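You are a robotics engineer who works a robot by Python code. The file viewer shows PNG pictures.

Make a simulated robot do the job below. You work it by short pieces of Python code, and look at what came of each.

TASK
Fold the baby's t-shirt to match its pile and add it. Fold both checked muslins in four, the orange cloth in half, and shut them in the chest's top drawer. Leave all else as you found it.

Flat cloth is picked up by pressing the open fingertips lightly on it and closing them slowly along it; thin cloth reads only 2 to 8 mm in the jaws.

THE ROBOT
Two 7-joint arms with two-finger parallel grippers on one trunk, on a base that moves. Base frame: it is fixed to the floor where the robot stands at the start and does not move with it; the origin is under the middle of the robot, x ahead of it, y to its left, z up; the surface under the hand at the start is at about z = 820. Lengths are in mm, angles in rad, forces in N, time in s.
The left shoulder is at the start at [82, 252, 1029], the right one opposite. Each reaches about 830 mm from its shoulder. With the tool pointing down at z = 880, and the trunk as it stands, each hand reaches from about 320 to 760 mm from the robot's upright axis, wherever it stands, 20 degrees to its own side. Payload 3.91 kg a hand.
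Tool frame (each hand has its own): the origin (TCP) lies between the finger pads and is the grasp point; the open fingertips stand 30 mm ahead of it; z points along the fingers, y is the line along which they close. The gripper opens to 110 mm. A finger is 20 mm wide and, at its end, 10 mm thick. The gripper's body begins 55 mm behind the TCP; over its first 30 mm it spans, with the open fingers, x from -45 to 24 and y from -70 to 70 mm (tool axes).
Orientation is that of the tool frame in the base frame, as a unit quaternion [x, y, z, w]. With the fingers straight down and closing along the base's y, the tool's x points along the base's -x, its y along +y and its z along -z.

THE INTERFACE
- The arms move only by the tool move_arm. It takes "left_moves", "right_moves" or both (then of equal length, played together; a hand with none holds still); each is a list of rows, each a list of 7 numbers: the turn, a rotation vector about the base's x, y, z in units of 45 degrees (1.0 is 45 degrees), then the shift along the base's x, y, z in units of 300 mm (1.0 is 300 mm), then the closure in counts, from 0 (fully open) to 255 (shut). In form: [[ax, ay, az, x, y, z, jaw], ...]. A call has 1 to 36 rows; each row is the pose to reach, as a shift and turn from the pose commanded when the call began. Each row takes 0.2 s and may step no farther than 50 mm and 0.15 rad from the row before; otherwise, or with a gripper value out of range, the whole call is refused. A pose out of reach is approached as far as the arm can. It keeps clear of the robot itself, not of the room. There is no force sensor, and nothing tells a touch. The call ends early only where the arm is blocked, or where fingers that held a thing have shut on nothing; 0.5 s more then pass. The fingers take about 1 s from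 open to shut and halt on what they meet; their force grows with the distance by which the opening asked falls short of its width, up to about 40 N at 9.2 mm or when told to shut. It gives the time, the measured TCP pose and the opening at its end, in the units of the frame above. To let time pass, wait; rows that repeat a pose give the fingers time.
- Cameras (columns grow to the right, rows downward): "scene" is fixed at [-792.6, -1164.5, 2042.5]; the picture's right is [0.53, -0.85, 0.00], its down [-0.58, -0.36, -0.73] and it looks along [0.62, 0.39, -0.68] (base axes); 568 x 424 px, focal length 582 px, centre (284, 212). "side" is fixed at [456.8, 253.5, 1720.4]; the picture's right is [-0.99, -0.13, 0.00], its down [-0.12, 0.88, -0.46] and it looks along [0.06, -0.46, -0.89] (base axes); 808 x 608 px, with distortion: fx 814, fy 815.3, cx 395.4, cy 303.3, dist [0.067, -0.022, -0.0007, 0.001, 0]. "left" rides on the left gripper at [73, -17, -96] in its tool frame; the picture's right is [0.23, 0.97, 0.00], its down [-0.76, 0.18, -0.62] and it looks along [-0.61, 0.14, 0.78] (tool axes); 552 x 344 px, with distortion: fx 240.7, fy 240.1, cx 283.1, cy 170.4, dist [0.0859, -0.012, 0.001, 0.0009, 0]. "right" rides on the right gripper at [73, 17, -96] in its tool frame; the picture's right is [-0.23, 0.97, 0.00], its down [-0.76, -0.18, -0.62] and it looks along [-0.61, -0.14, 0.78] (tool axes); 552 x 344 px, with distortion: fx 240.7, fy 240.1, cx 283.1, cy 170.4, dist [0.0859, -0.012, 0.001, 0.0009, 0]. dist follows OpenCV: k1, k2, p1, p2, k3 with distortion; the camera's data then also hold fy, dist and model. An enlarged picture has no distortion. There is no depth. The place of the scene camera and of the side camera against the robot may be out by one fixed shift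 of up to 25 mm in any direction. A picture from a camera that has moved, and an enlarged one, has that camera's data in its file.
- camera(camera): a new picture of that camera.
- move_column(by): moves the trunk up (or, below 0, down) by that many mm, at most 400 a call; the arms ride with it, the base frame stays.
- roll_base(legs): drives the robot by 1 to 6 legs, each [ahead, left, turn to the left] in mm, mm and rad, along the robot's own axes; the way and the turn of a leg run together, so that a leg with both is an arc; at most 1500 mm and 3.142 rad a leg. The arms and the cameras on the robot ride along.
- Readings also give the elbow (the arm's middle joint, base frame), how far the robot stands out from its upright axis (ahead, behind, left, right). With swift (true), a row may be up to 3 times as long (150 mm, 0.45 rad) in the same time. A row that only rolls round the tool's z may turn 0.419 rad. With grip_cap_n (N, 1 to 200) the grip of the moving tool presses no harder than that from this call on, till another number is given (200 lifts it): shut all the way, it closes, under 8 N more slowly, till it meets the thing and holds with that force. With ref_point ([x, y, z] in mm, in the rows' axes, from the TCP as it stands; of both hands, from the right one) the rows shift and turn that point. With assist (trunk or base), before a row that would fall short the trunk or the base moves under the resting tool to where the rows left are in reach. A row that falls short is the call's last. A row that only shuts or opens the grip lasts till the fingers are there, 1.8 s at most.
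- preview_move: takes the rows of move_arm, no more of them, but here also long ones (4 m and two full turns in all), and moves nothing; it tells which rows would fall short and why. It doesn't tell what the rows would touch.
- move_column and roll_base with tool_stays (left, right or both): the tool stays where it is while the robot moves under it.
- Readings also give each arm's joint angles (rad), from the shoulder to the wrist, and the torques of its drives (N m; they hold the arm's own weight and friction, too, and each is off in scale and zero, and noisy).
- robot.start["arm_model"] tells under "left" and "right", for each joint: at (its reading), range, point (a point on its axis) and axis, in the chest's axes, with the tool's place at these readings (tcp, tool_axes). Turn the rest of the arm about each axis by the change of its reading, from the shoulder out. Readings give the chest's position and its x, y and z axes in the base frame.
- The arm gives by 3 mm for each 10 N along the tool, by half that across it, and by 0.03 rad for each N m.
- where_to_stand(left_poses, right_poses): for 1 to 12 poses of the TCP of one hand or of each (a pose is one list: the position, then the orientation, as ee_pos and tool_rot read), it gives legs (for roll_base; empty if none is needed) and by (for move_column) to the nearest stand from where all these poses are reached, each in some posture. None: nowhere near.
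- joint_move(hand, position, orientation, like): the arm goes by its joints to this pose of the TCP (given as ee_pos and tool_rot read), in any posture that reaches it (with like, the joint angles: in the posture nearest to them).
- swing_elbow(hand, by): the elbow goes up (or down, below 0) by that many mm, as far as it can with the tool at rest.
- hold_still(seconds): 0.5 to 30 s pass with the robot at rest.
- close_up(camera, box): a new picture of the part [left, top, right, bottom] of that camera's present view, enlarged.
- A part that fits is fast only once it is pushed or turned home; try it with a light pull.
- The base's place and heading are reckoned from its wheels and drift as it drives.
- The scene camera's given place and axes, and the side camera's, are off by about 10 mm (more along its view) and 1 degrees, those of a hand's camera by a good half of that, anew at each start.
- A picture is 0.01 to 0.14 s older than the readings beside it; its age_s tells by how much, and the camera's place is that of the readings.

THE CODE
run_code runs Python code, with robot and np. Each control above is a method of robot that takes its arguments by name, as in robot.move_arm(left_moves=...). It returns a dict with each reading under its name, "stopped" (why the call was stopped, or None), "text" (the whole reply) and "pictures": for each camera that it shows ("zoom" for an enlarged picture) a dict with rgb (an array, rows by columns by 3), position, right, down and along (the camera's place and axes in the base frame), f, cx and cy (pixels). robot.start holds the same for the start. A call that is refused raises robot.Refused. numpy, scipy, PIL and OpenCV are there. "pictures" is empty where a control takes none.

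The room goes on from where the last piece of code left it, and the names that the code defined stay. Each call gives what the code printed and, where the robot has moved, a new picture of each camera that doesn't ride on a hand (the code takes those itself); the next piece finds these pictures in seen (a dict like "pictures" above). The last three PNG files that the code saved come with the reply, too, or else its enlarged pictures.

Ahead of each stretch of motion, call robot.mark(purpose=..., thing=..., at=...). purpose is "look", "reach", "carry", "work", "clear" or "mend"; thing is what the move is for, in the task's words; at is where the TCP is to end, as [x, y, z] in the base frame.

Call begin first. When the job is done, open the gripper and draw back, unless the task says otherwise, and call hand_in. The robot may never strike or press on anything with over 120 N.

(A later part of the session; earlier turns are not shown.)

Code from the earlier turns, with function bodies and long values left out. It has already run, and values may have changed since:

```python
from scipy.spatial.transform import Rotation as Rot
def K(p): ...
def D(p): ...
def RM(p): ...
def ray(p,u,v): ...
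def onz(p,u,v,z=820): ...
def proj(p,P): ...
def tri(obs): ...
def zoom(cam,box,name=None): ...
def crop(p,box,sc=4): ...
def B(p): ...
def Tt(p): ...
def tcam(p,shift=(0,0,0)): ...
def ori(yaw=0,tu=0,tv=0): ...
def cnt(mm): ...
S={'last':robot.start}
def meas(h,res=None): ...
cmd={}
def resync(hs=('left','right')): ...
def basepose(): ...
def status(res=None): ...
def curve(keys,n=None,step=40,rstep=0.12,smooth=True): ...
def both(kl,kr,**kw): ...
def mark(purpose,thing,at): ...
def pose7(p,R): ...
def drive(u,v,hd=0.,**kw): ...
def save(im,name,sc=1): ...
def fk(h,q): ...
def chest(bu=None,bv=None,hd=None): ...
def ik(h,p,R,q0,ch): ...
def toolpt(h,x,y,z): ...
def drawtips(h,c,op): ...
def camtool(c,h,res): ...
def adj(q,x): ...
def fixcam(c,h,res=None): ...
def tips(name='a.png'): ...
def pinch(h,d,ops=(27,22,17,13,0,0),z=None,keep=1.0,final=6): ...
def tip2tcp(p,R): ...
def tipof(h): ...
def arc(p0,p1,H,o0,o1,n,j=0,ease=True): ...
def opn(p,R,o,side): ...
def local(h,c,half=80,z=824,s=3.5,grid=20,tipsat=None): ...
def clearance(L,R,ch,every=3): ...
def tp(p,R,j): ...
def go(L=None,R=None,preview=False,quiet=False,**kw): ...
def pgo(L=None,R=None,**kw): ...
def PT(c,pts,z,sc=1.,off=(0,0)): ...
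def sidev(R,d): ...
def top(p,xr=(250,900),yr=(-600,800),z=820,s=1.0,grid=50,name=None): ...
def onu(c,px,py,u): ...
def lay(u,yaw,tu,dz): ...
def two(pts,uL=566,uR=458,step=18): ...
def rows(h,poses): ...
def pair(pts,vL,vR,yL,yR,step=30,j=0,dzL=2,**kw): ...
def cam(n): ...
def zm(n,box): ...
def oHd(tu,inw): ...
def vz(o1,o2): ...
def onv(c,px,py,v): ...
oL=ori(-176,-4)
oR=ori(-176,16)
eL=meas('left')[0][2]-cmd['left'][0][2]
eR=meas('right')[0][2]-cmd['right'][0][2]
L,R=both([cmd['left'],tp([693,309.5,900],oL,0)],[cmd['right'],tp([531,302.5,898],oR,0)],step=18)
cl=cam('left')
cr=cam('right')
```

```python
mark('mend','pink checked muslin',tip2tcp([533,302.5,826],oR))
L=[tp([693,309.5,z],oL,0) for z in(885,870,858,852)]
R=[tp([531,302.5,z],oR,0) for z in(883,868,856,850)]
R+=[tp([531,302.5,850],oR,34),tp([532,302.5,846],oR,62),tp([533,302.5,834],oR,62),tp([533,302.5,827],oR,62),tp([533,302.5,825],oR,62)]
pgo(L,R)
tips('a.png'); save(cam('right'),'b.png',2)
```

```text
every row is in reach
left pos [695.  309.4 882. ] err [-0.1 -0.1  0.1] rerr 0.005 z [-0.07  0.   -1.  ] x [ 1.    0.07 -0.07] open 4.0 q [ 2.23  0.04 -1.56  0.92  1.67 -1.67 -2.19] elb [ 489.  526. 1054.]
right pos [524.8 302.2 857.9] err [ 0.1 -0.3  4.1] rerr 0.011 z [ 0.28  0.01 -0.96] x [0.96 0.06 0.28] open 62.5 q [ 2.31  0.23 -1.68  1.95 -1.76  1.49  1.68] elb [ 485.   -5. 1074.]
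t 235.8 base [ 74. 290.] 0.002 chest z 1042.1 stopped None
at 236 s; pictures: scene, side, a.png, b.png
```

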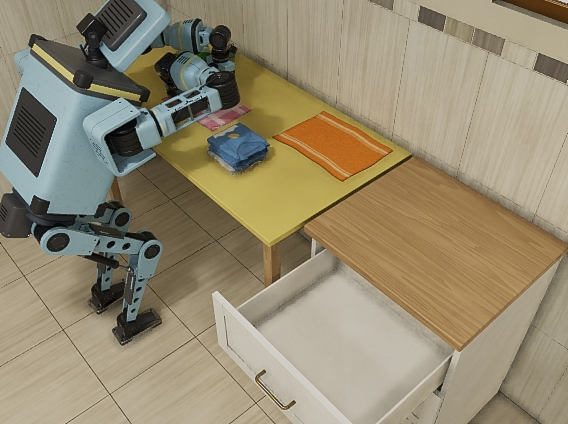

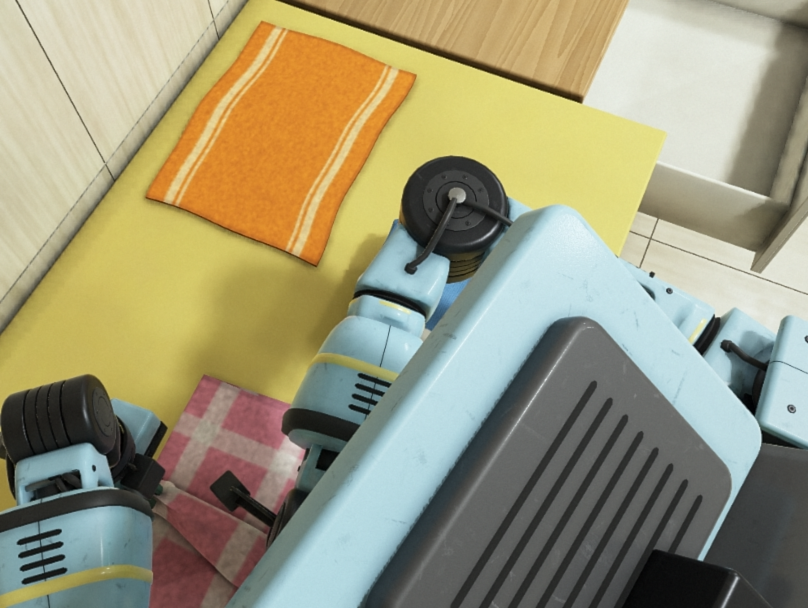

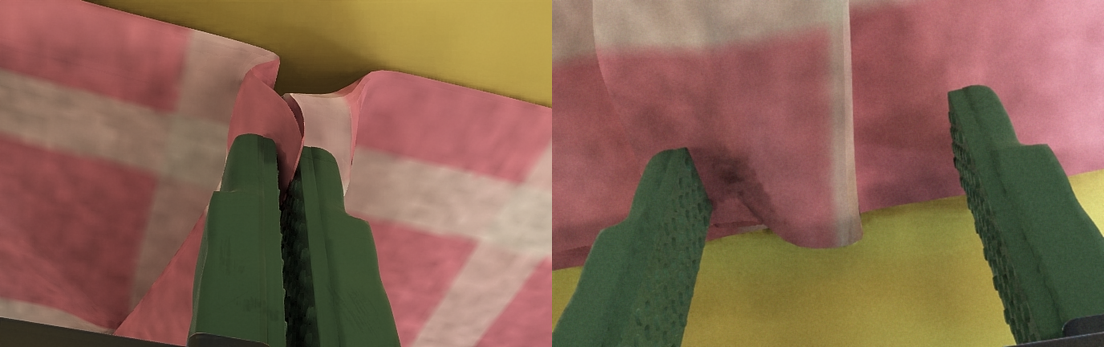

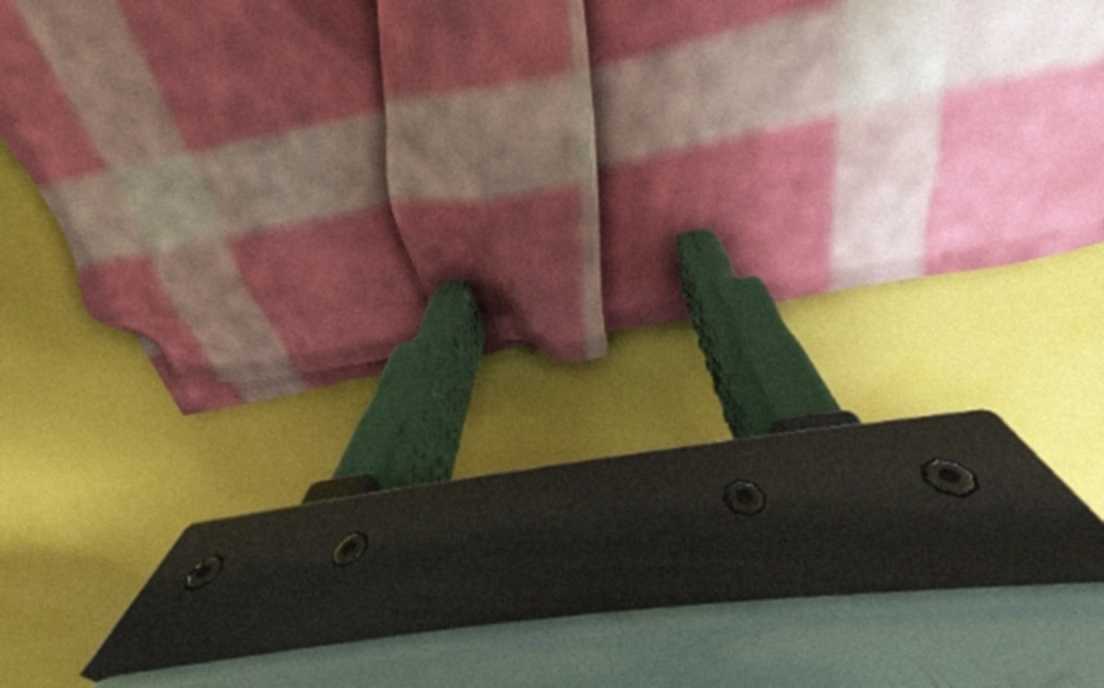

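```python
cs=cam('side');print(PT(cs,[(204,375),(291,404)],823))
L=[tp([693,309.5,852],oL,30),tp([693,309.5,872],oL,40)]
R=[tp([533,302.5,845],oR,62),tp([533,300,875],oR,62)]
L2,R2=both([L[-1],tp([660,380,890],ori(-150,-2),30),tp([612,425,868],ori(-125,0),14)],[R[-1],tp([565,230,890],ori(-150,8),35),tp([612,180,868],ori(-125,0),14)],step=35,rstep=.14)
mark('mend','pink checked muslin',[612,180,853])
if pgo(L+L2,R+R2):
    cl=cam('left');cr=cam('right');cs=cam('side')
    save(np.concatenate([top(c,xr=(470,760),yr=(80,520),z=823,s=1.2,grid=50) for c in(cl,cr,cs)],1),'a.png')
```

```text
[[722.0, 154.0], [611.0, 145.0]]
every row is in reach
left pos [611.  424.6 897.8] err [-1.  -0.4 -0.2] rerr 0.002 z [ 0. -0. -1.] x [ 0.57  0.82 -0.  ] open 14.2 q [ 2.3   0.54 -1.59  1.68  1.69 -1.61 -1.05] elb [ 454.  690. 1072.]
right pos [611.7 179.4 898.3] err [-0.3 -0.6  0.3] rerr 0.004 z [-0.  0. -1.] x [0.57 0.82 0.  ] open 13.8 q [ 2.3   0.49 -1.58  1.65 -1.45  1.61  0.2 ] elb [ 462.  -90. 1071.]
t 238.2 base [ 74. 290.] 0.002 chest z 1042.8 stopped None
at 238 s; pictures: scene, side, a.png
```

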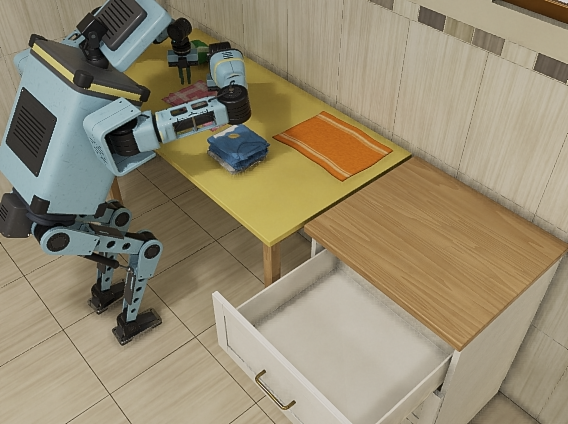

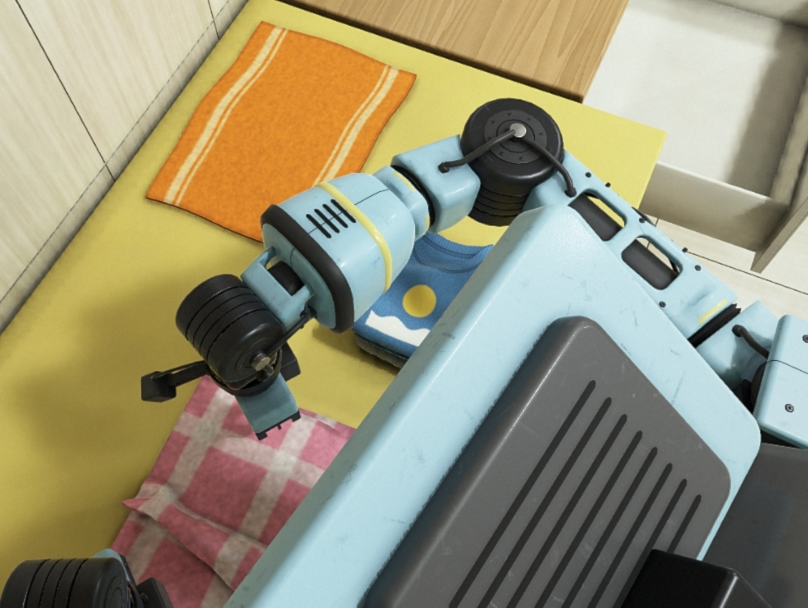

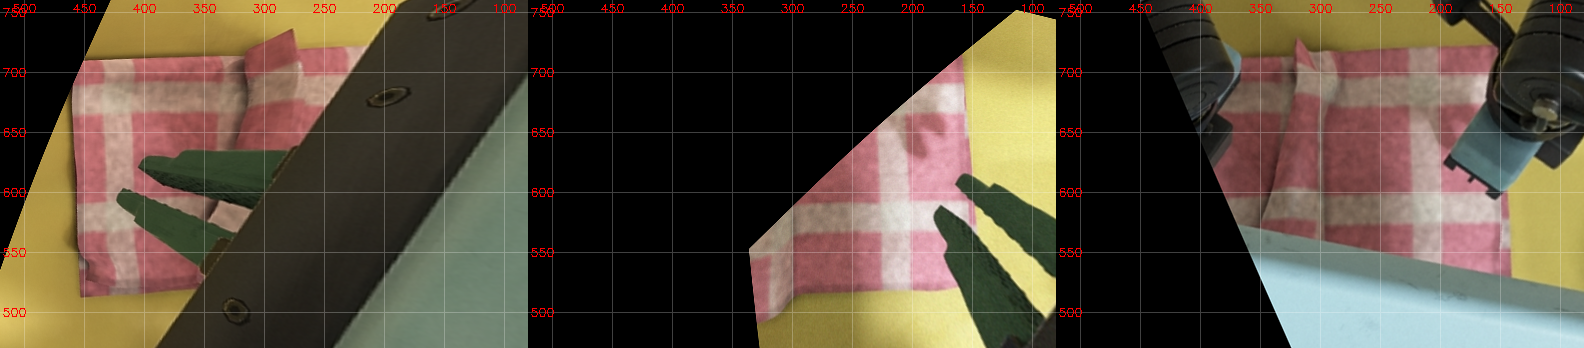

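```python
o=ori(-125)
L=[tp([612,425,z],o,14) for z in(846,831,824.5)]+[tp([612-.06*d,425+d,824.5],o,14) for d in(6,18,31,42)]+[tp([609.5,467,832],o,14),tp([610,465,860],o,20)]
R=[tp([612,180,z],o,14) for z in(844,829,822.5)]+[tp([612+.06*d,180-d,822.5],o,14) for d in(6,18,31,42)]+[tp([614.5,138,830],o,14),tp([614,140,860],o,20)]
oL=ori(-177,-9);oR=ori(-177,10)
L2,R2=both([L[-1],tp([675,390,890],ori(-150,-5),60),tp([695,312,862],oL,84)],[R[-1],tp([550,220,890],ori(-150,6),60),tp([535,300,862],oR,84)],step=35,rstep=.14)
if pgo(L+L2,R+R2):
    cl=cam('left');cr=cam('right');cs=cam('side')
    save(np.concatenate([top(c,xr=(470,760),yr=(80,520),z=823,s=1.6,grid=20) for c in(cl,cr)],1),'a.png')
    save(np.concatenate([cl['rgb'],cr['rgb']],1),'b.png',1.4)
```

```text
every row is in reach
left pos [699.6 311.6 892.2] err [-0.1 -0.4  0.6] rerr 0.004 z [-0.16  0.   -0.99] x [ 0.99  0.05 -0.16] open 83.8 q [ 2.25 -0.04 -1.56  0.72  1.73 -1.75 -2.32] elb [ 486.  501. 1058.]
right pos [530.  299.3 891.4] err [ 0.2 -0.7 -0.1] rerr 0.004 z [ 0.17  0.   -0.99] x [0.98 0.05 0.17] open 84.0 q [ 2.38  0.24 -1.64  1.87 -1.55  1.5   1.58] elb [ 481.   -9. 1097.]
t 242.0 base [ 74. 290.] 0.002 chest z 1040.4 stopped None
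at 242 s; pictures: scene, side, a.png, b.png
```

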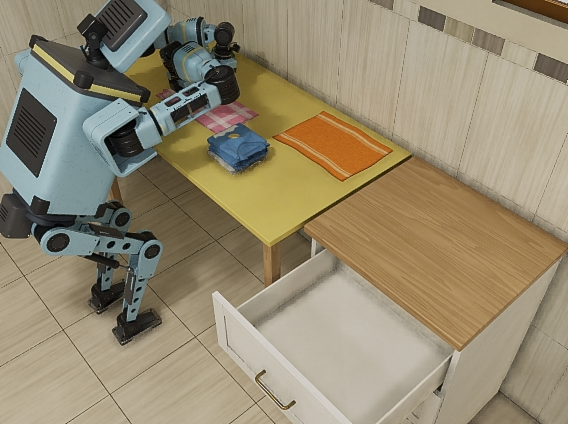

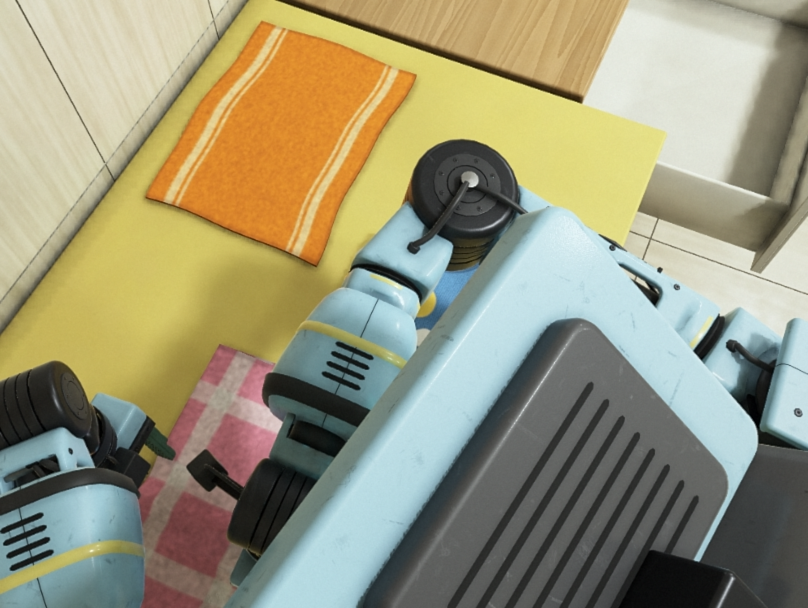

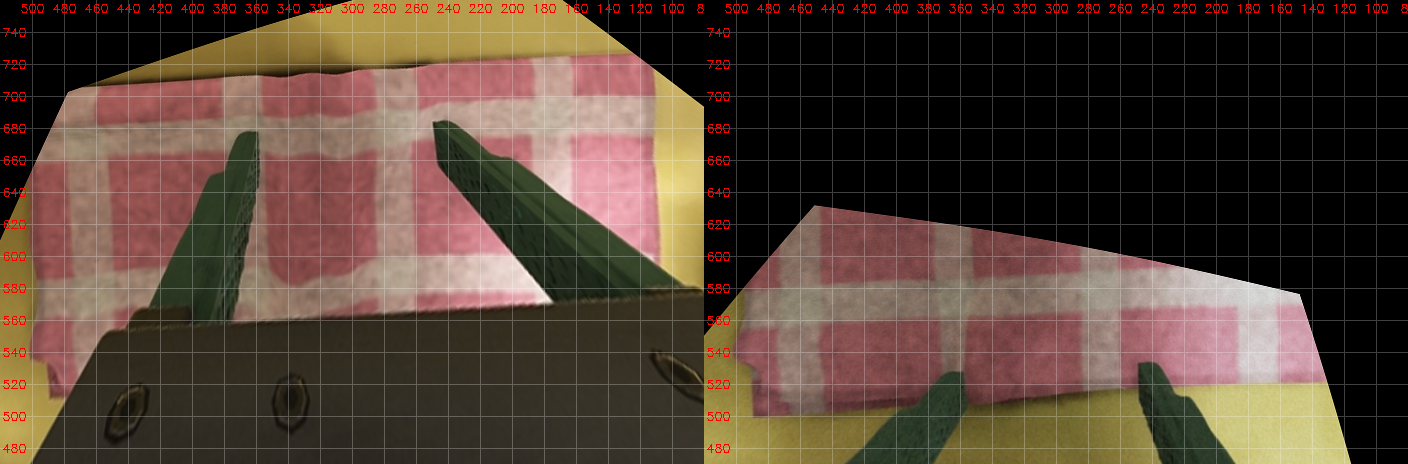

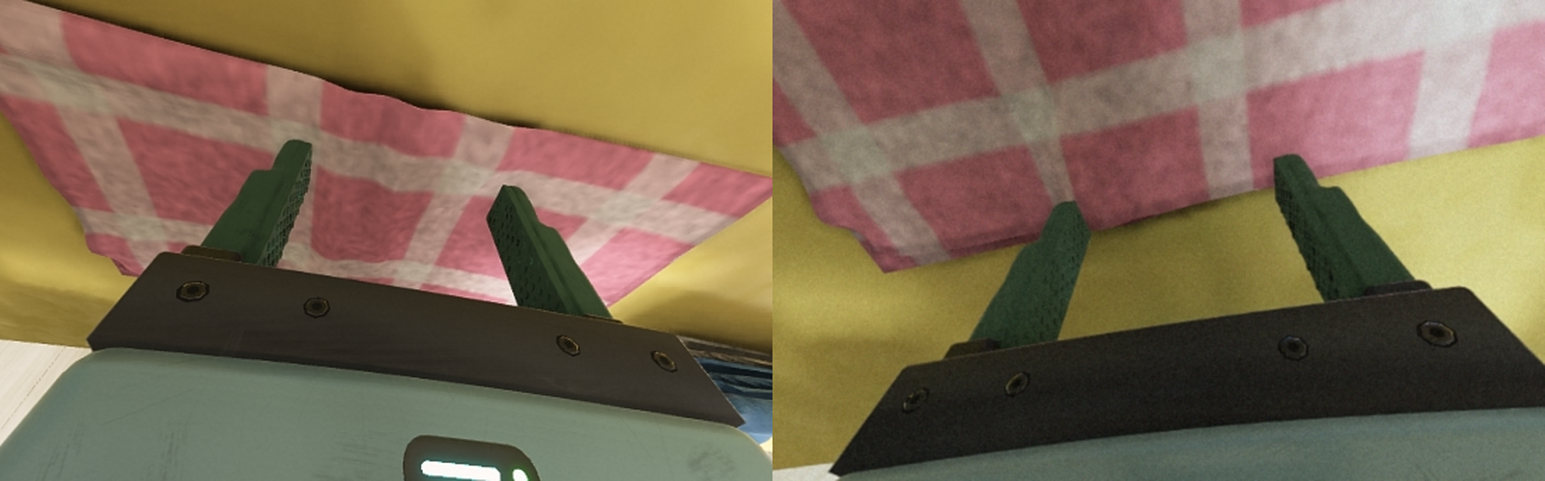

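```python
L=[tp([695,310,z],oL,84) for z in(845,832,825.5)]
R=[tp([538,304,z],oR,84) for z in(844,830,823)]
mark('reach','pink checked muslin',R[-1][0])
go(L,R)
eL=meas('left')[0][2]-cmd['left'][0][2]; eR=meas('right')[0][2]-cmd['right'][0][2]
if 1.0<eL<6 and 1.0<eR<6:
    ops=(76,67,58,49,40,31,22,14,0,0)
    go(pinch('left',[0,1],ops=ops,keep=0),pinch('right',[0,1],ops=ops,keep=0))
tips('a.png');save(np.concatenate([cam('left')['rgb'],cam('right')['rgb']],1),'b.png',1.4)
```

```text
left pos [699.6 310.  857.9] err [-0.1  0.   2.8] rerr 0.004 z [-0.15 -0.   -0.99] x [ 0.99  0.05 -0.15] open 83.5 q [ 2.19 -0.04 -1.57  0.74  1.7  -1.7  -2.31] elb [ 488.  502. 1039.]
right pos [532.8 303.3 855.1] err [ 0.1 -0.7  2.6] rerr 0.009 z [ 0.18  0.01 -0.98] x [0.98 0.05 0.18] open 84.0 q [ 2.32  0.22 -1.69  1.86 -1.63  1.45  1.59] elb [ 485.   -5. 1075.]
t 243.1 base [ 74. 290.] 0.002 chest z 1040.9 stopped None
left pos [699.1 310.7 857.9] err [-0.6  0.7  2.8] rerr 0.006 z [-0.15 -0.   -0.99] x [ 0.99  0.05 -0.15] open 4.0 q [ 2.19 -0.03 -1.57  0.74  1.69 -1.7  -2.31] elb [ 489.  505. 1038.]
right pos [532.7 303.4 855.3] err [-0.1 -0.6  2.8] rerr 0.007 z [ 0.18  0.   -0.98] x [0.98 0.06 0.18] open 5.0 q [ 2.32  0.22 -1.69  1.86 -1.63  1.46  1.59] elb [ 486.   -4. 1076.]
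t 247.7 base [ 74. 290.] 0.002 chest z 1040.8 stopped None
at 248 s; pictures: scene, side, a.png, b.png
```

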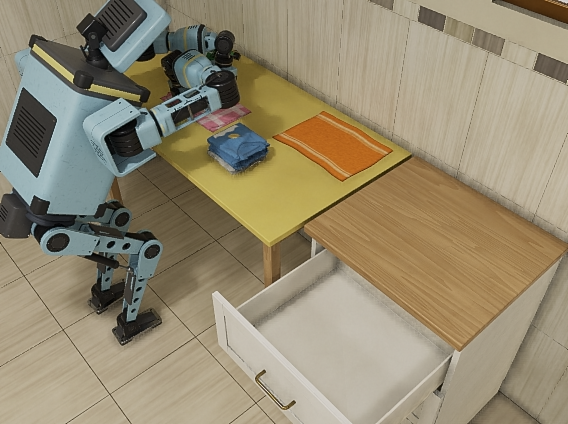

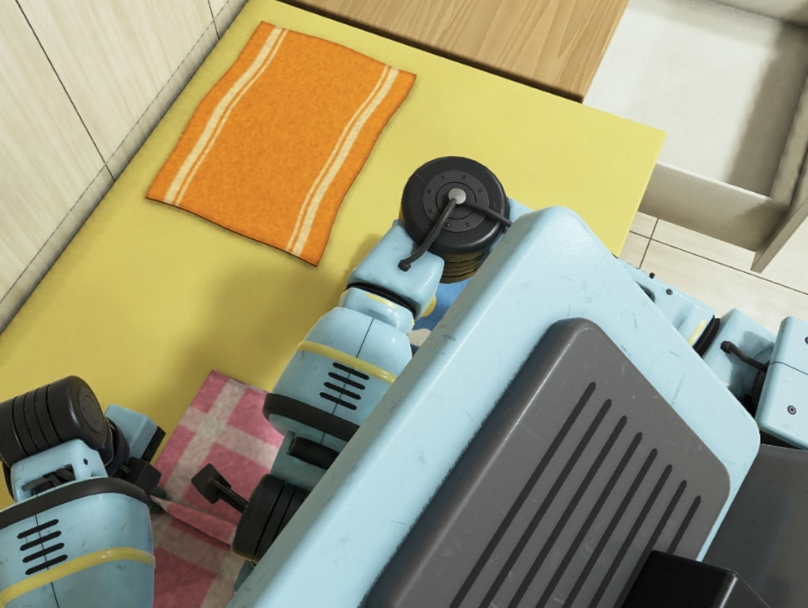

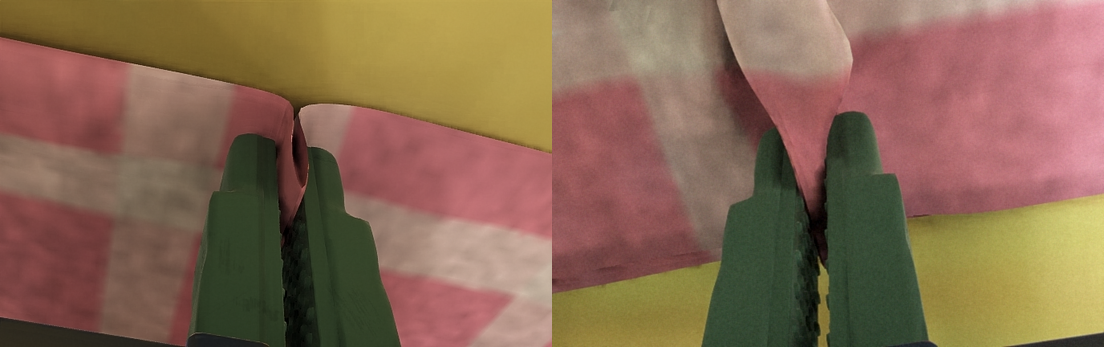

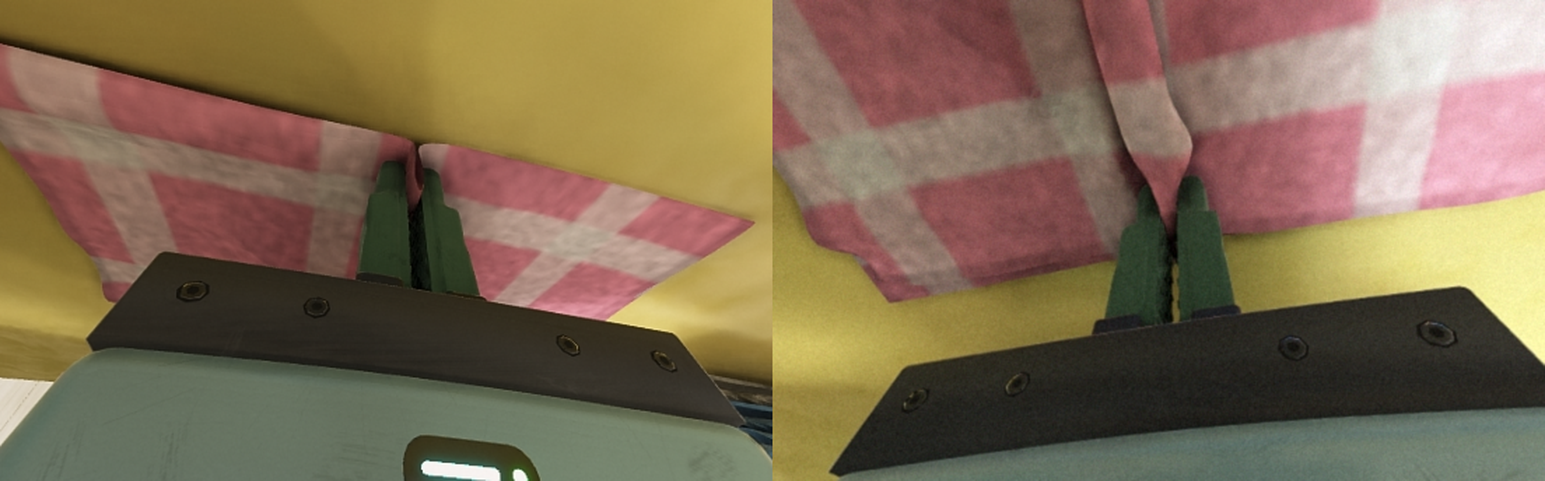

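```python
status()
c=cam('side'); save(c['rgb'],'side.png',1)
c=cam('scene'); save(c['rgb'],'scene.png',2)
```

```text
left pos [699.1 310.7 857.9] err [-0.6  0.7  2.8] rerr 0.006 z [-0.15 -0.   -0.99] x [ 0.99  0.05 -0.15] open 4.0 q [ 2.19 -0.03 -1.57  0.74  1.69 -1.7  -2.31] elb [ 489.  505. 1038.]
right pos [532.7 303.4 855.3] err [-0.1 -0.6  2.8] rerr 0.007 z [ 0.18  0.   -0.98] x [0.98 0.06 0.18] open 5.0 q [ 2.32  0.22 -1.69  1.86 -1.63  1.46  1.59] elb [ 486.   -4. 1076.]
t 247.7 base [ 74. 290.] 0.002 chest z 1040.8 stopped None
at 248 s; pictures: side.png, scene.png
```

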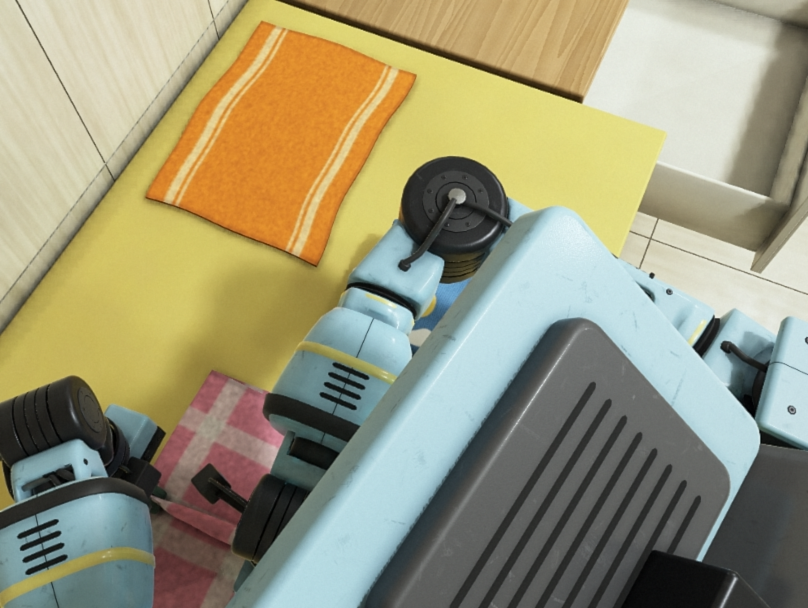

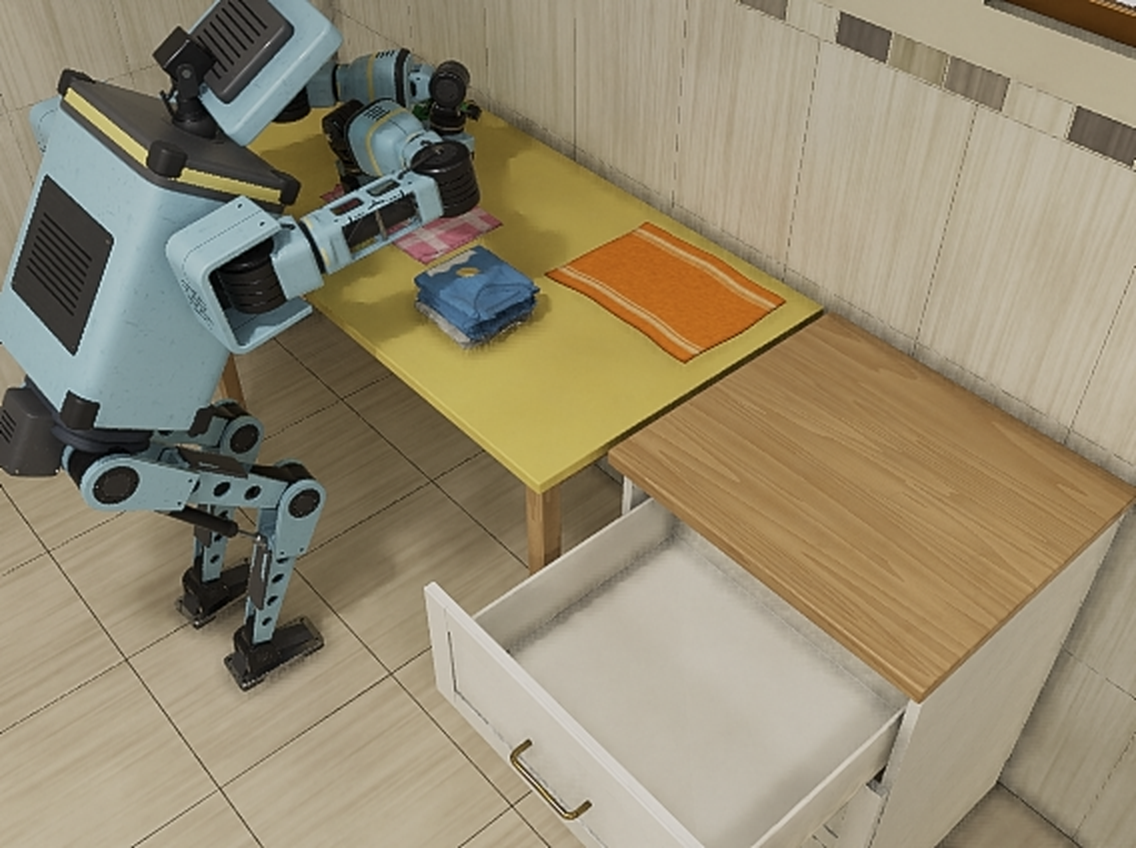

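```python
print(tipof('left'),tipof('right'))
oL=cmd['left'][1]; oR=cmd['right'][1]
mark('work','pink checked muslin',[533,304,1050])
kl=[cmd['left'],tp([695,310,1024],oL,0)]; kr=[cmd['right'],tp([538,304,1021],oR,0)]
L,R=both(kl,kr,step=22)
pgo(L,R)
a=cam('left');b=cam('right')
save(np.concatenate([a['rgb'],b['rgb']],1),'a.png',1.3)
save(zm('side',[0,330,370,608]),'b.png')
save(zm('scene',[130,20,290,140]),'c.png')
```

```text
[695.  310.  825.5] [538. 304. 823.]
left hand would fall short: row 8, 9, 10 (row 8: the arm would meet the robot's body; short by 14.0 mm and 0.0 rad; no clear posture reaches the last pose from here; it does with the base 100.0 mm ahead and 0.0 to the left; it does with the tool turned by [-0.122, -0.506, 0.0] rad about the base axes; with assist the robot looks for a place from which the rows are in reach)
at 248 s; pictures: scene, side, a.png, b.png, c.png
```

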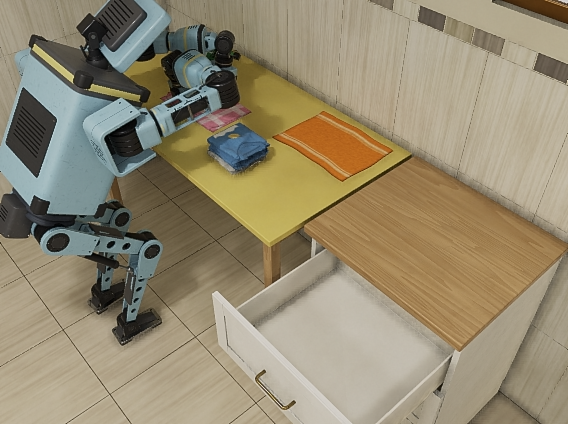

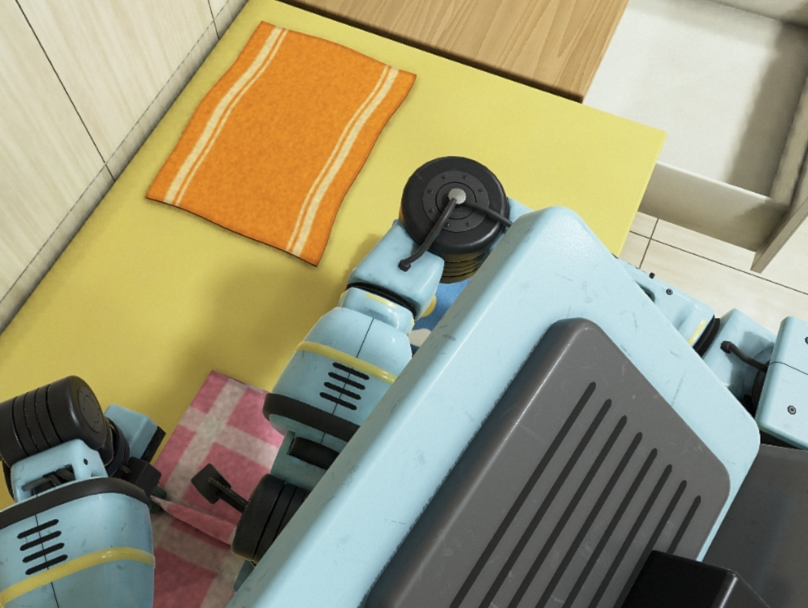

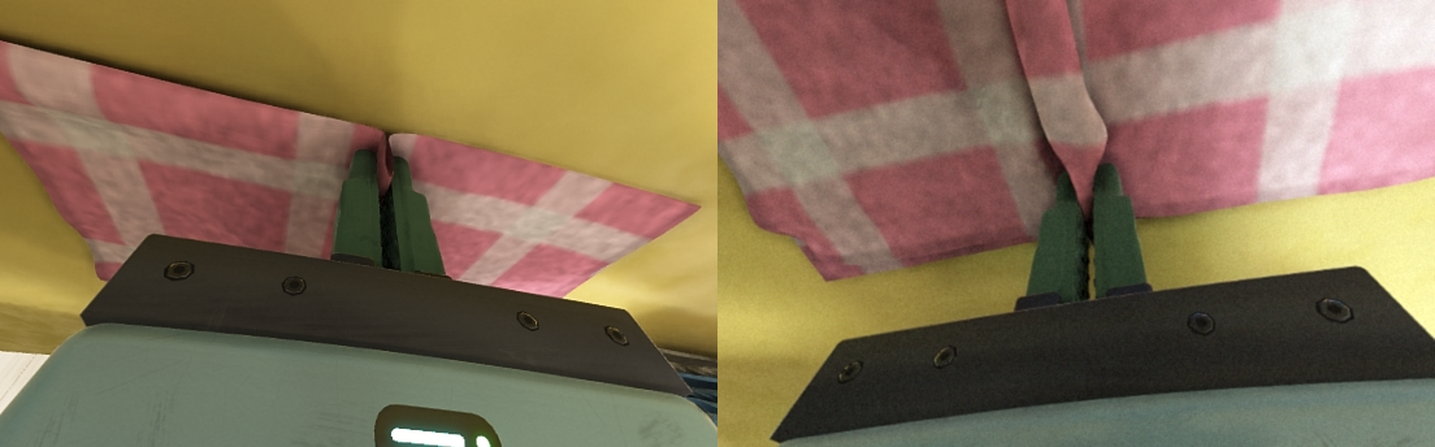

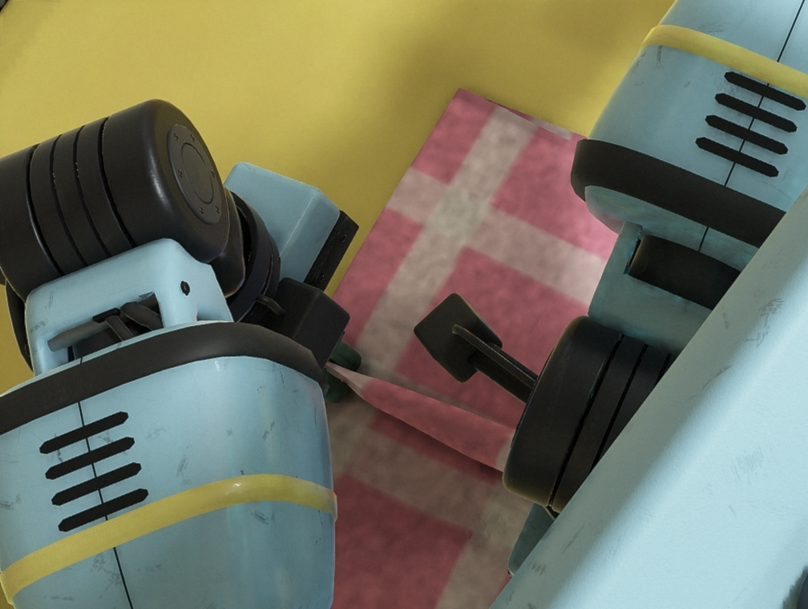

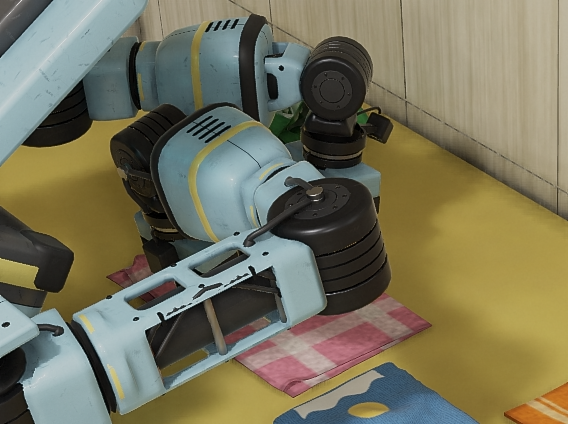

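```python
def prot(c,ang,z,oL0,oR0,dL,dR,dzL=2.5):
    Rz=Rot.from_euler('z',np.radians(ang))
    pl=np.r_[c,z+dzL]+Rz.apply(dL); pr=np.r_[c,z]+Rz.apply(dR)
    return tp(pl,Rz*oL0,0),tp(pr,Rz*oR0,0)
c0=np.array([616.5,307]); dL=np.array([78.5,3,0]); dR=-dL
keys=[(c0,0,900),(c0+[-2,0],4,960),(c0+[-15,-5],22,1000),(c0+[-35,-15],55,1020),(c0+[-55,-17],87.8,1025)]
ks=[prot(c,a,z,oL,oR,dL,dR) for c,a,z in keys]
def pairpath(keys,start,n):
    from scipy.interpolate import PchipInterpolator
    A=np.array([np.r_[k[0],k[1],k[2]] for k in [start]+keys],float)
    d=np.r_[0,np.cumsum(np.maximum(np.linalg.norm(np.diff(A[:,[0,1,3]],axis=0),axis=1)/24,np.abs(np.diff(A[:,2]))/6.5))]
    n=n or int(np.ceil(d[-1])); return PchipInterpolator(d,A)(np.linspace(0,d[-1],n+1)[1:])
A=pairpath(keys,(c0,0,823),None)
LR=[prot(a[:2],a[2],a[3],oL,oR,dL,dR) for a in A]
L=[x[0] for x in LR];R=[x[1] for x in LR]
print(len(L)); go(L,R,preview=True)
```

```text
19
every row is in reach
at 248 s; pictures: scene, side
```

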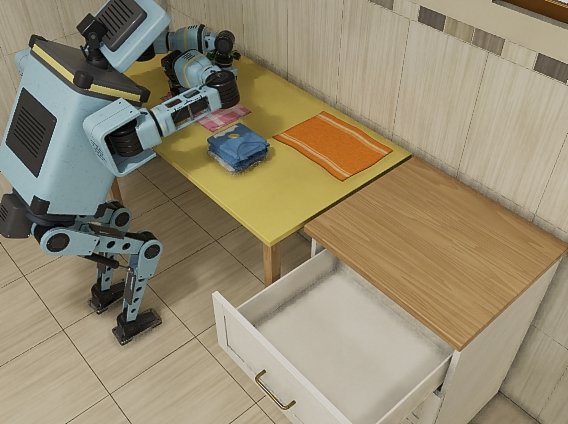

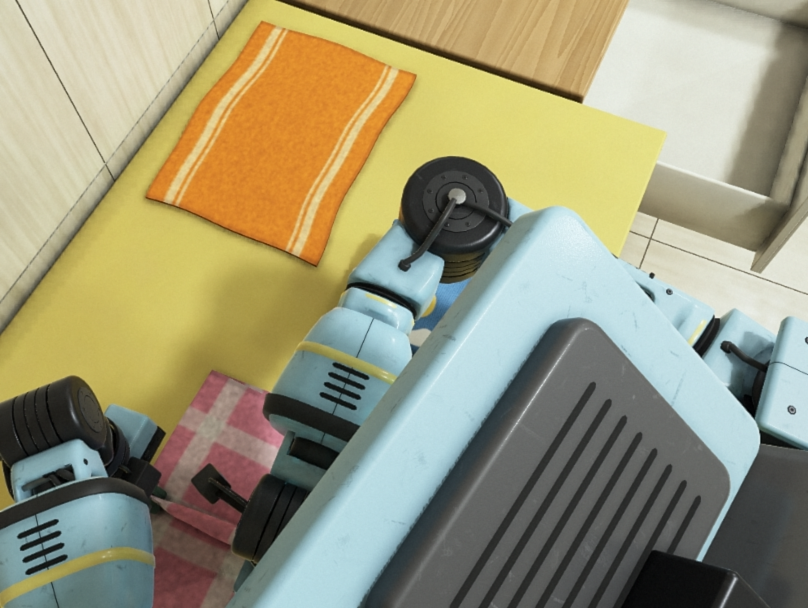

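```python
mark('work','pink checked muslin',R[-1][0])
go(L,R)
a=cam('left');b=cam('right')
save(np.concatenate([a['rgb'],b['rgb']],1),'a.png',1.3)
save(zm('side',[0,330,370,608]),'b.png')
save(zm('scene',[130,20,290,140]),'c.png')
```

```text
left pos [ 561.2  372.3 1057.4] err [-0.5 -0.9  0.3] rerr 0.004 z [-0.01 -0.16 -0.99] x [-0.02  0.99 -0.16] open 4.0 q [ 2.58  0.48 -1.48  1.64  2.03 -1.67 -0.32] elb [ 437.  671. 1158.]
right pos [ 560.6  206.8 1055. ] err [-0.7  0.6  0.5] rerr 0.006 z [ 0.01  0.18 -0.98] x [-0.02  0.98  0.18] open 4.8 q [ 2.44  0.49 -1.29  1.68 -1.22  1.77 -0.3 ] elb [ 451.  -91. 1122.]
t 251.9 base [ 73. 290.] 0.002 chest z 1041.9 stopped None
at 254 s; pictures: scene, side, a.png, b.png, c.png
```

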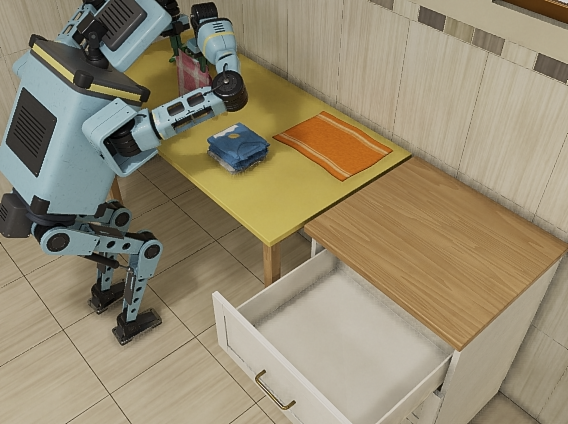

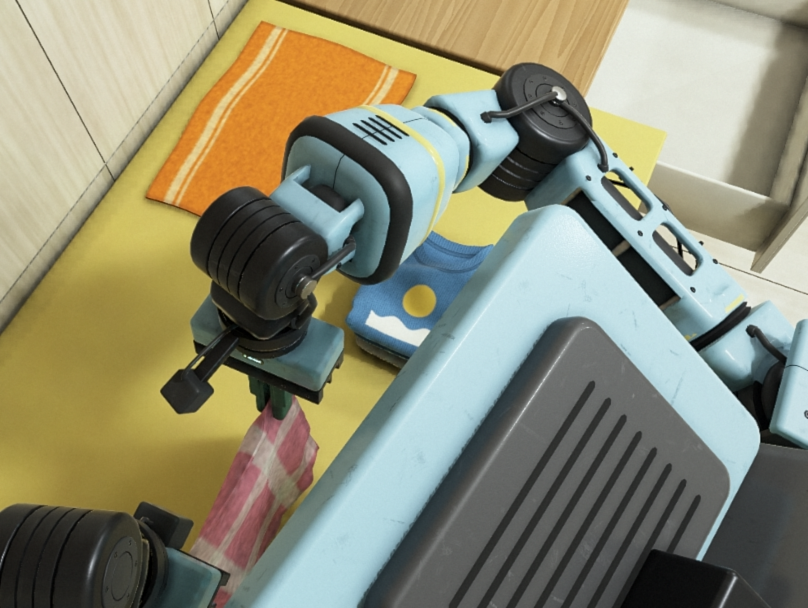

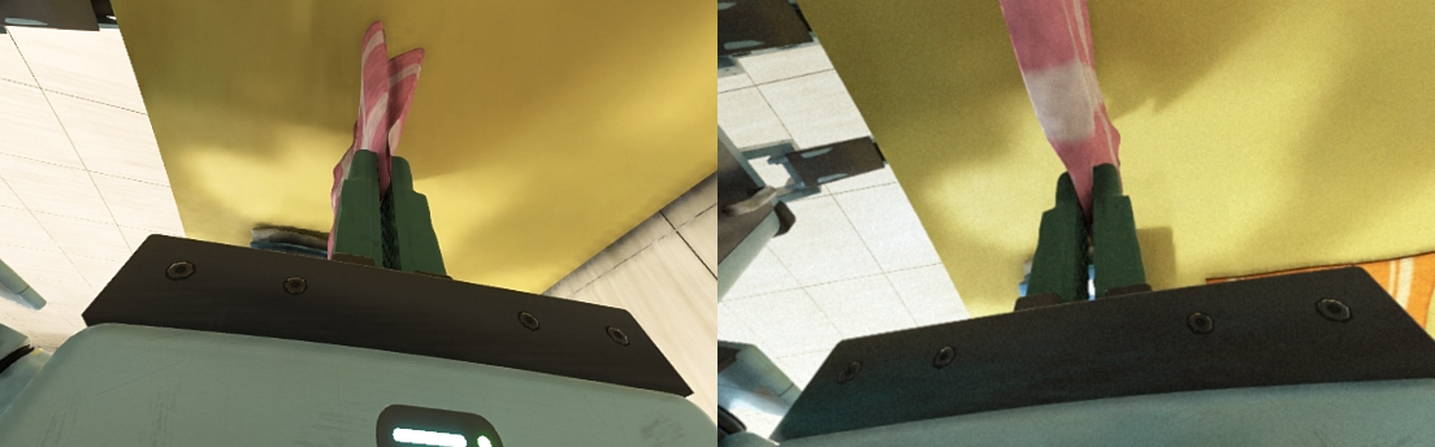

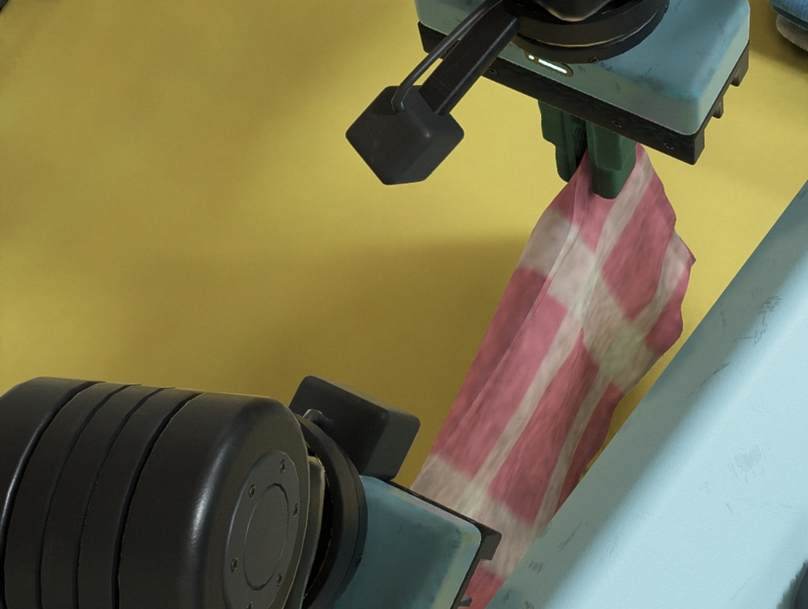

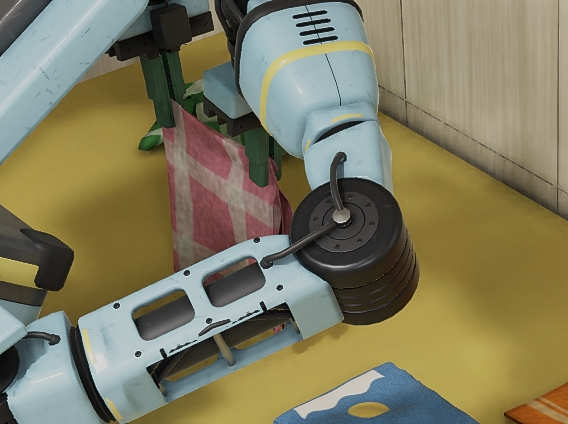

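```python
print({k:v for k,v in S['last'].items() if k not in('pictures','text')})
vR=-890; vL=vR+157
PL=[];PR=[]
for u,z,tu in[(220,990,0),(220,740,5),(340,630,20),(480,585,30),(400,760,25),(330,900,10)]:
    PL.append(pose7(*tp([u,vL,z],ori(-89,tu,-13),0)[:2])); PR.append(pose7(*tp([u,vR,z],ori(-89,tu,6),0)[:2]))
r=robot.where_to_stand(left_poses=PL,right_poses=PR); print(r['text'])
```

```text
{'stopped': None, 't': 251.9, 'left_ee_pos': [643.5, 198.7, 1057.4], 'left_tool_rot': [0.794, 0.603, -0.067, 0.044], 'left_opening': 4.0, 'left_joint angles': [2.581, 0.478, -1.477, 1.641, 2.03, -1.67, -0.316], 'left_joint torques': [16.05, 0.27, 5.96, -3.24, -0.4, -0.92, 0.24], 'left_elbow': [609.0, 520.0, 1157.9], 'right_ee_pos': [596.2, 40.1, 1055.0], 'right_tool_rot': [0.792, 0.604, 0.074, -0.049], 'right_opening': 4.8, 'right_joint angles': [2.442, 0.489, -1.29, 1.676, -1.222, 1.768, -0.295], 'right_joint torques': [16.65, 1.33, 9.32, -0.37, -0.18, 1.11, 0.07], 'right_elbow': [406.9, -214.1, 1122.1], "left joints allow a turn about the tool's z of": [2.793, -3.491], "right joints allow a turn about the tool's z of": [3.491, -2.618], 'trunk travel left (down, up)': [-292.0, 222.0], 'robot x, y, heading': [152.3, 257.3, -0.284], 'stands out': [540.0, 320.0, 450.0, 450.0], 'chest position': [216.8, 240.5, 1041.9], 'chest axes': [[0.7951, -0.2324, -0.5601], [0.2805, 0.9598, -0.0001], [0.5377, -0.1571, 0.8284]]}
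legs: [[-150.0, -825.0, 0.0], [0.0, 0.0, -0.262]]
by: 0.0
at 254 s; pictures: scene, side
```

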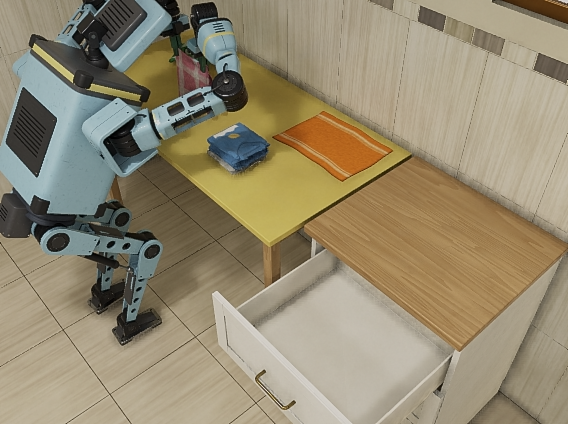

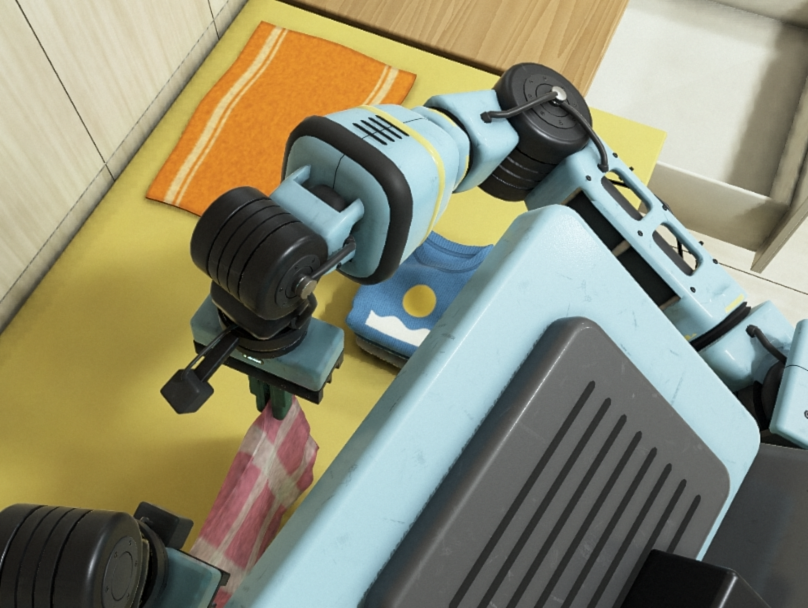

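```python
def drive2(pts):
    (b,h)=basepose(); legs=[]
    for u,v in pts:
        d=Rot.from_euler('z',-h).apply([u-b[0],v-b[1],0])[:2]; legs.append([float(d[0]),float(d[1]),0.]); b=np.array([u,v],float)
    res=robot.roll_base(legs=legs); S['last']=res; resync(); status(); return res
mark('carry','pink checked muslin',[243,-890,1055])
drive2([(-245,40),(-245,-805)])
print(tipof('left'),tipof('right'),cmd['left'][2],cmd['right'][2])
a=cam('left');b=cam('right')
save(np.concatenate([a['rgb'],b['rgb']],1),'a.png',1.3)
save(zm('scene',[170,170,470,424]),'c.png',1.5)
```

```text
left pos [ 241.1 -728.8 1057.3] err [0. 0. 0.] rerr 0.000 z [-0.01 -0.16 -0.99] x [-0.01  0.99 -0.16] open 4.0 q [ 2.58  0.48 -1.48  1.64  2.03 -1.67 -0.32] elb [ 121. -429. 1158.]
right pos [ 238.8 -894.4 1054.8] err [0. 0. 0.] rerr 0.000 z [ 0.01  0.18 -0.98] x [-0.01  0.98  0.18] open 4.8 q [ 2.44  0.49 -1.29  1.68 -1.22  1.77 -0.3 ] elb [  126. -1190.  1122.]
t 264.2 base [-246. -804.] -0.011 chest z 1042.0 stopped None
[ 240.7509938  -733.53658738 1027.68029749] [ 239.14829824 -889.01183616 1025.28153544] 0 0
at 264 s; pictures: scene, side, a.png, c.png
```

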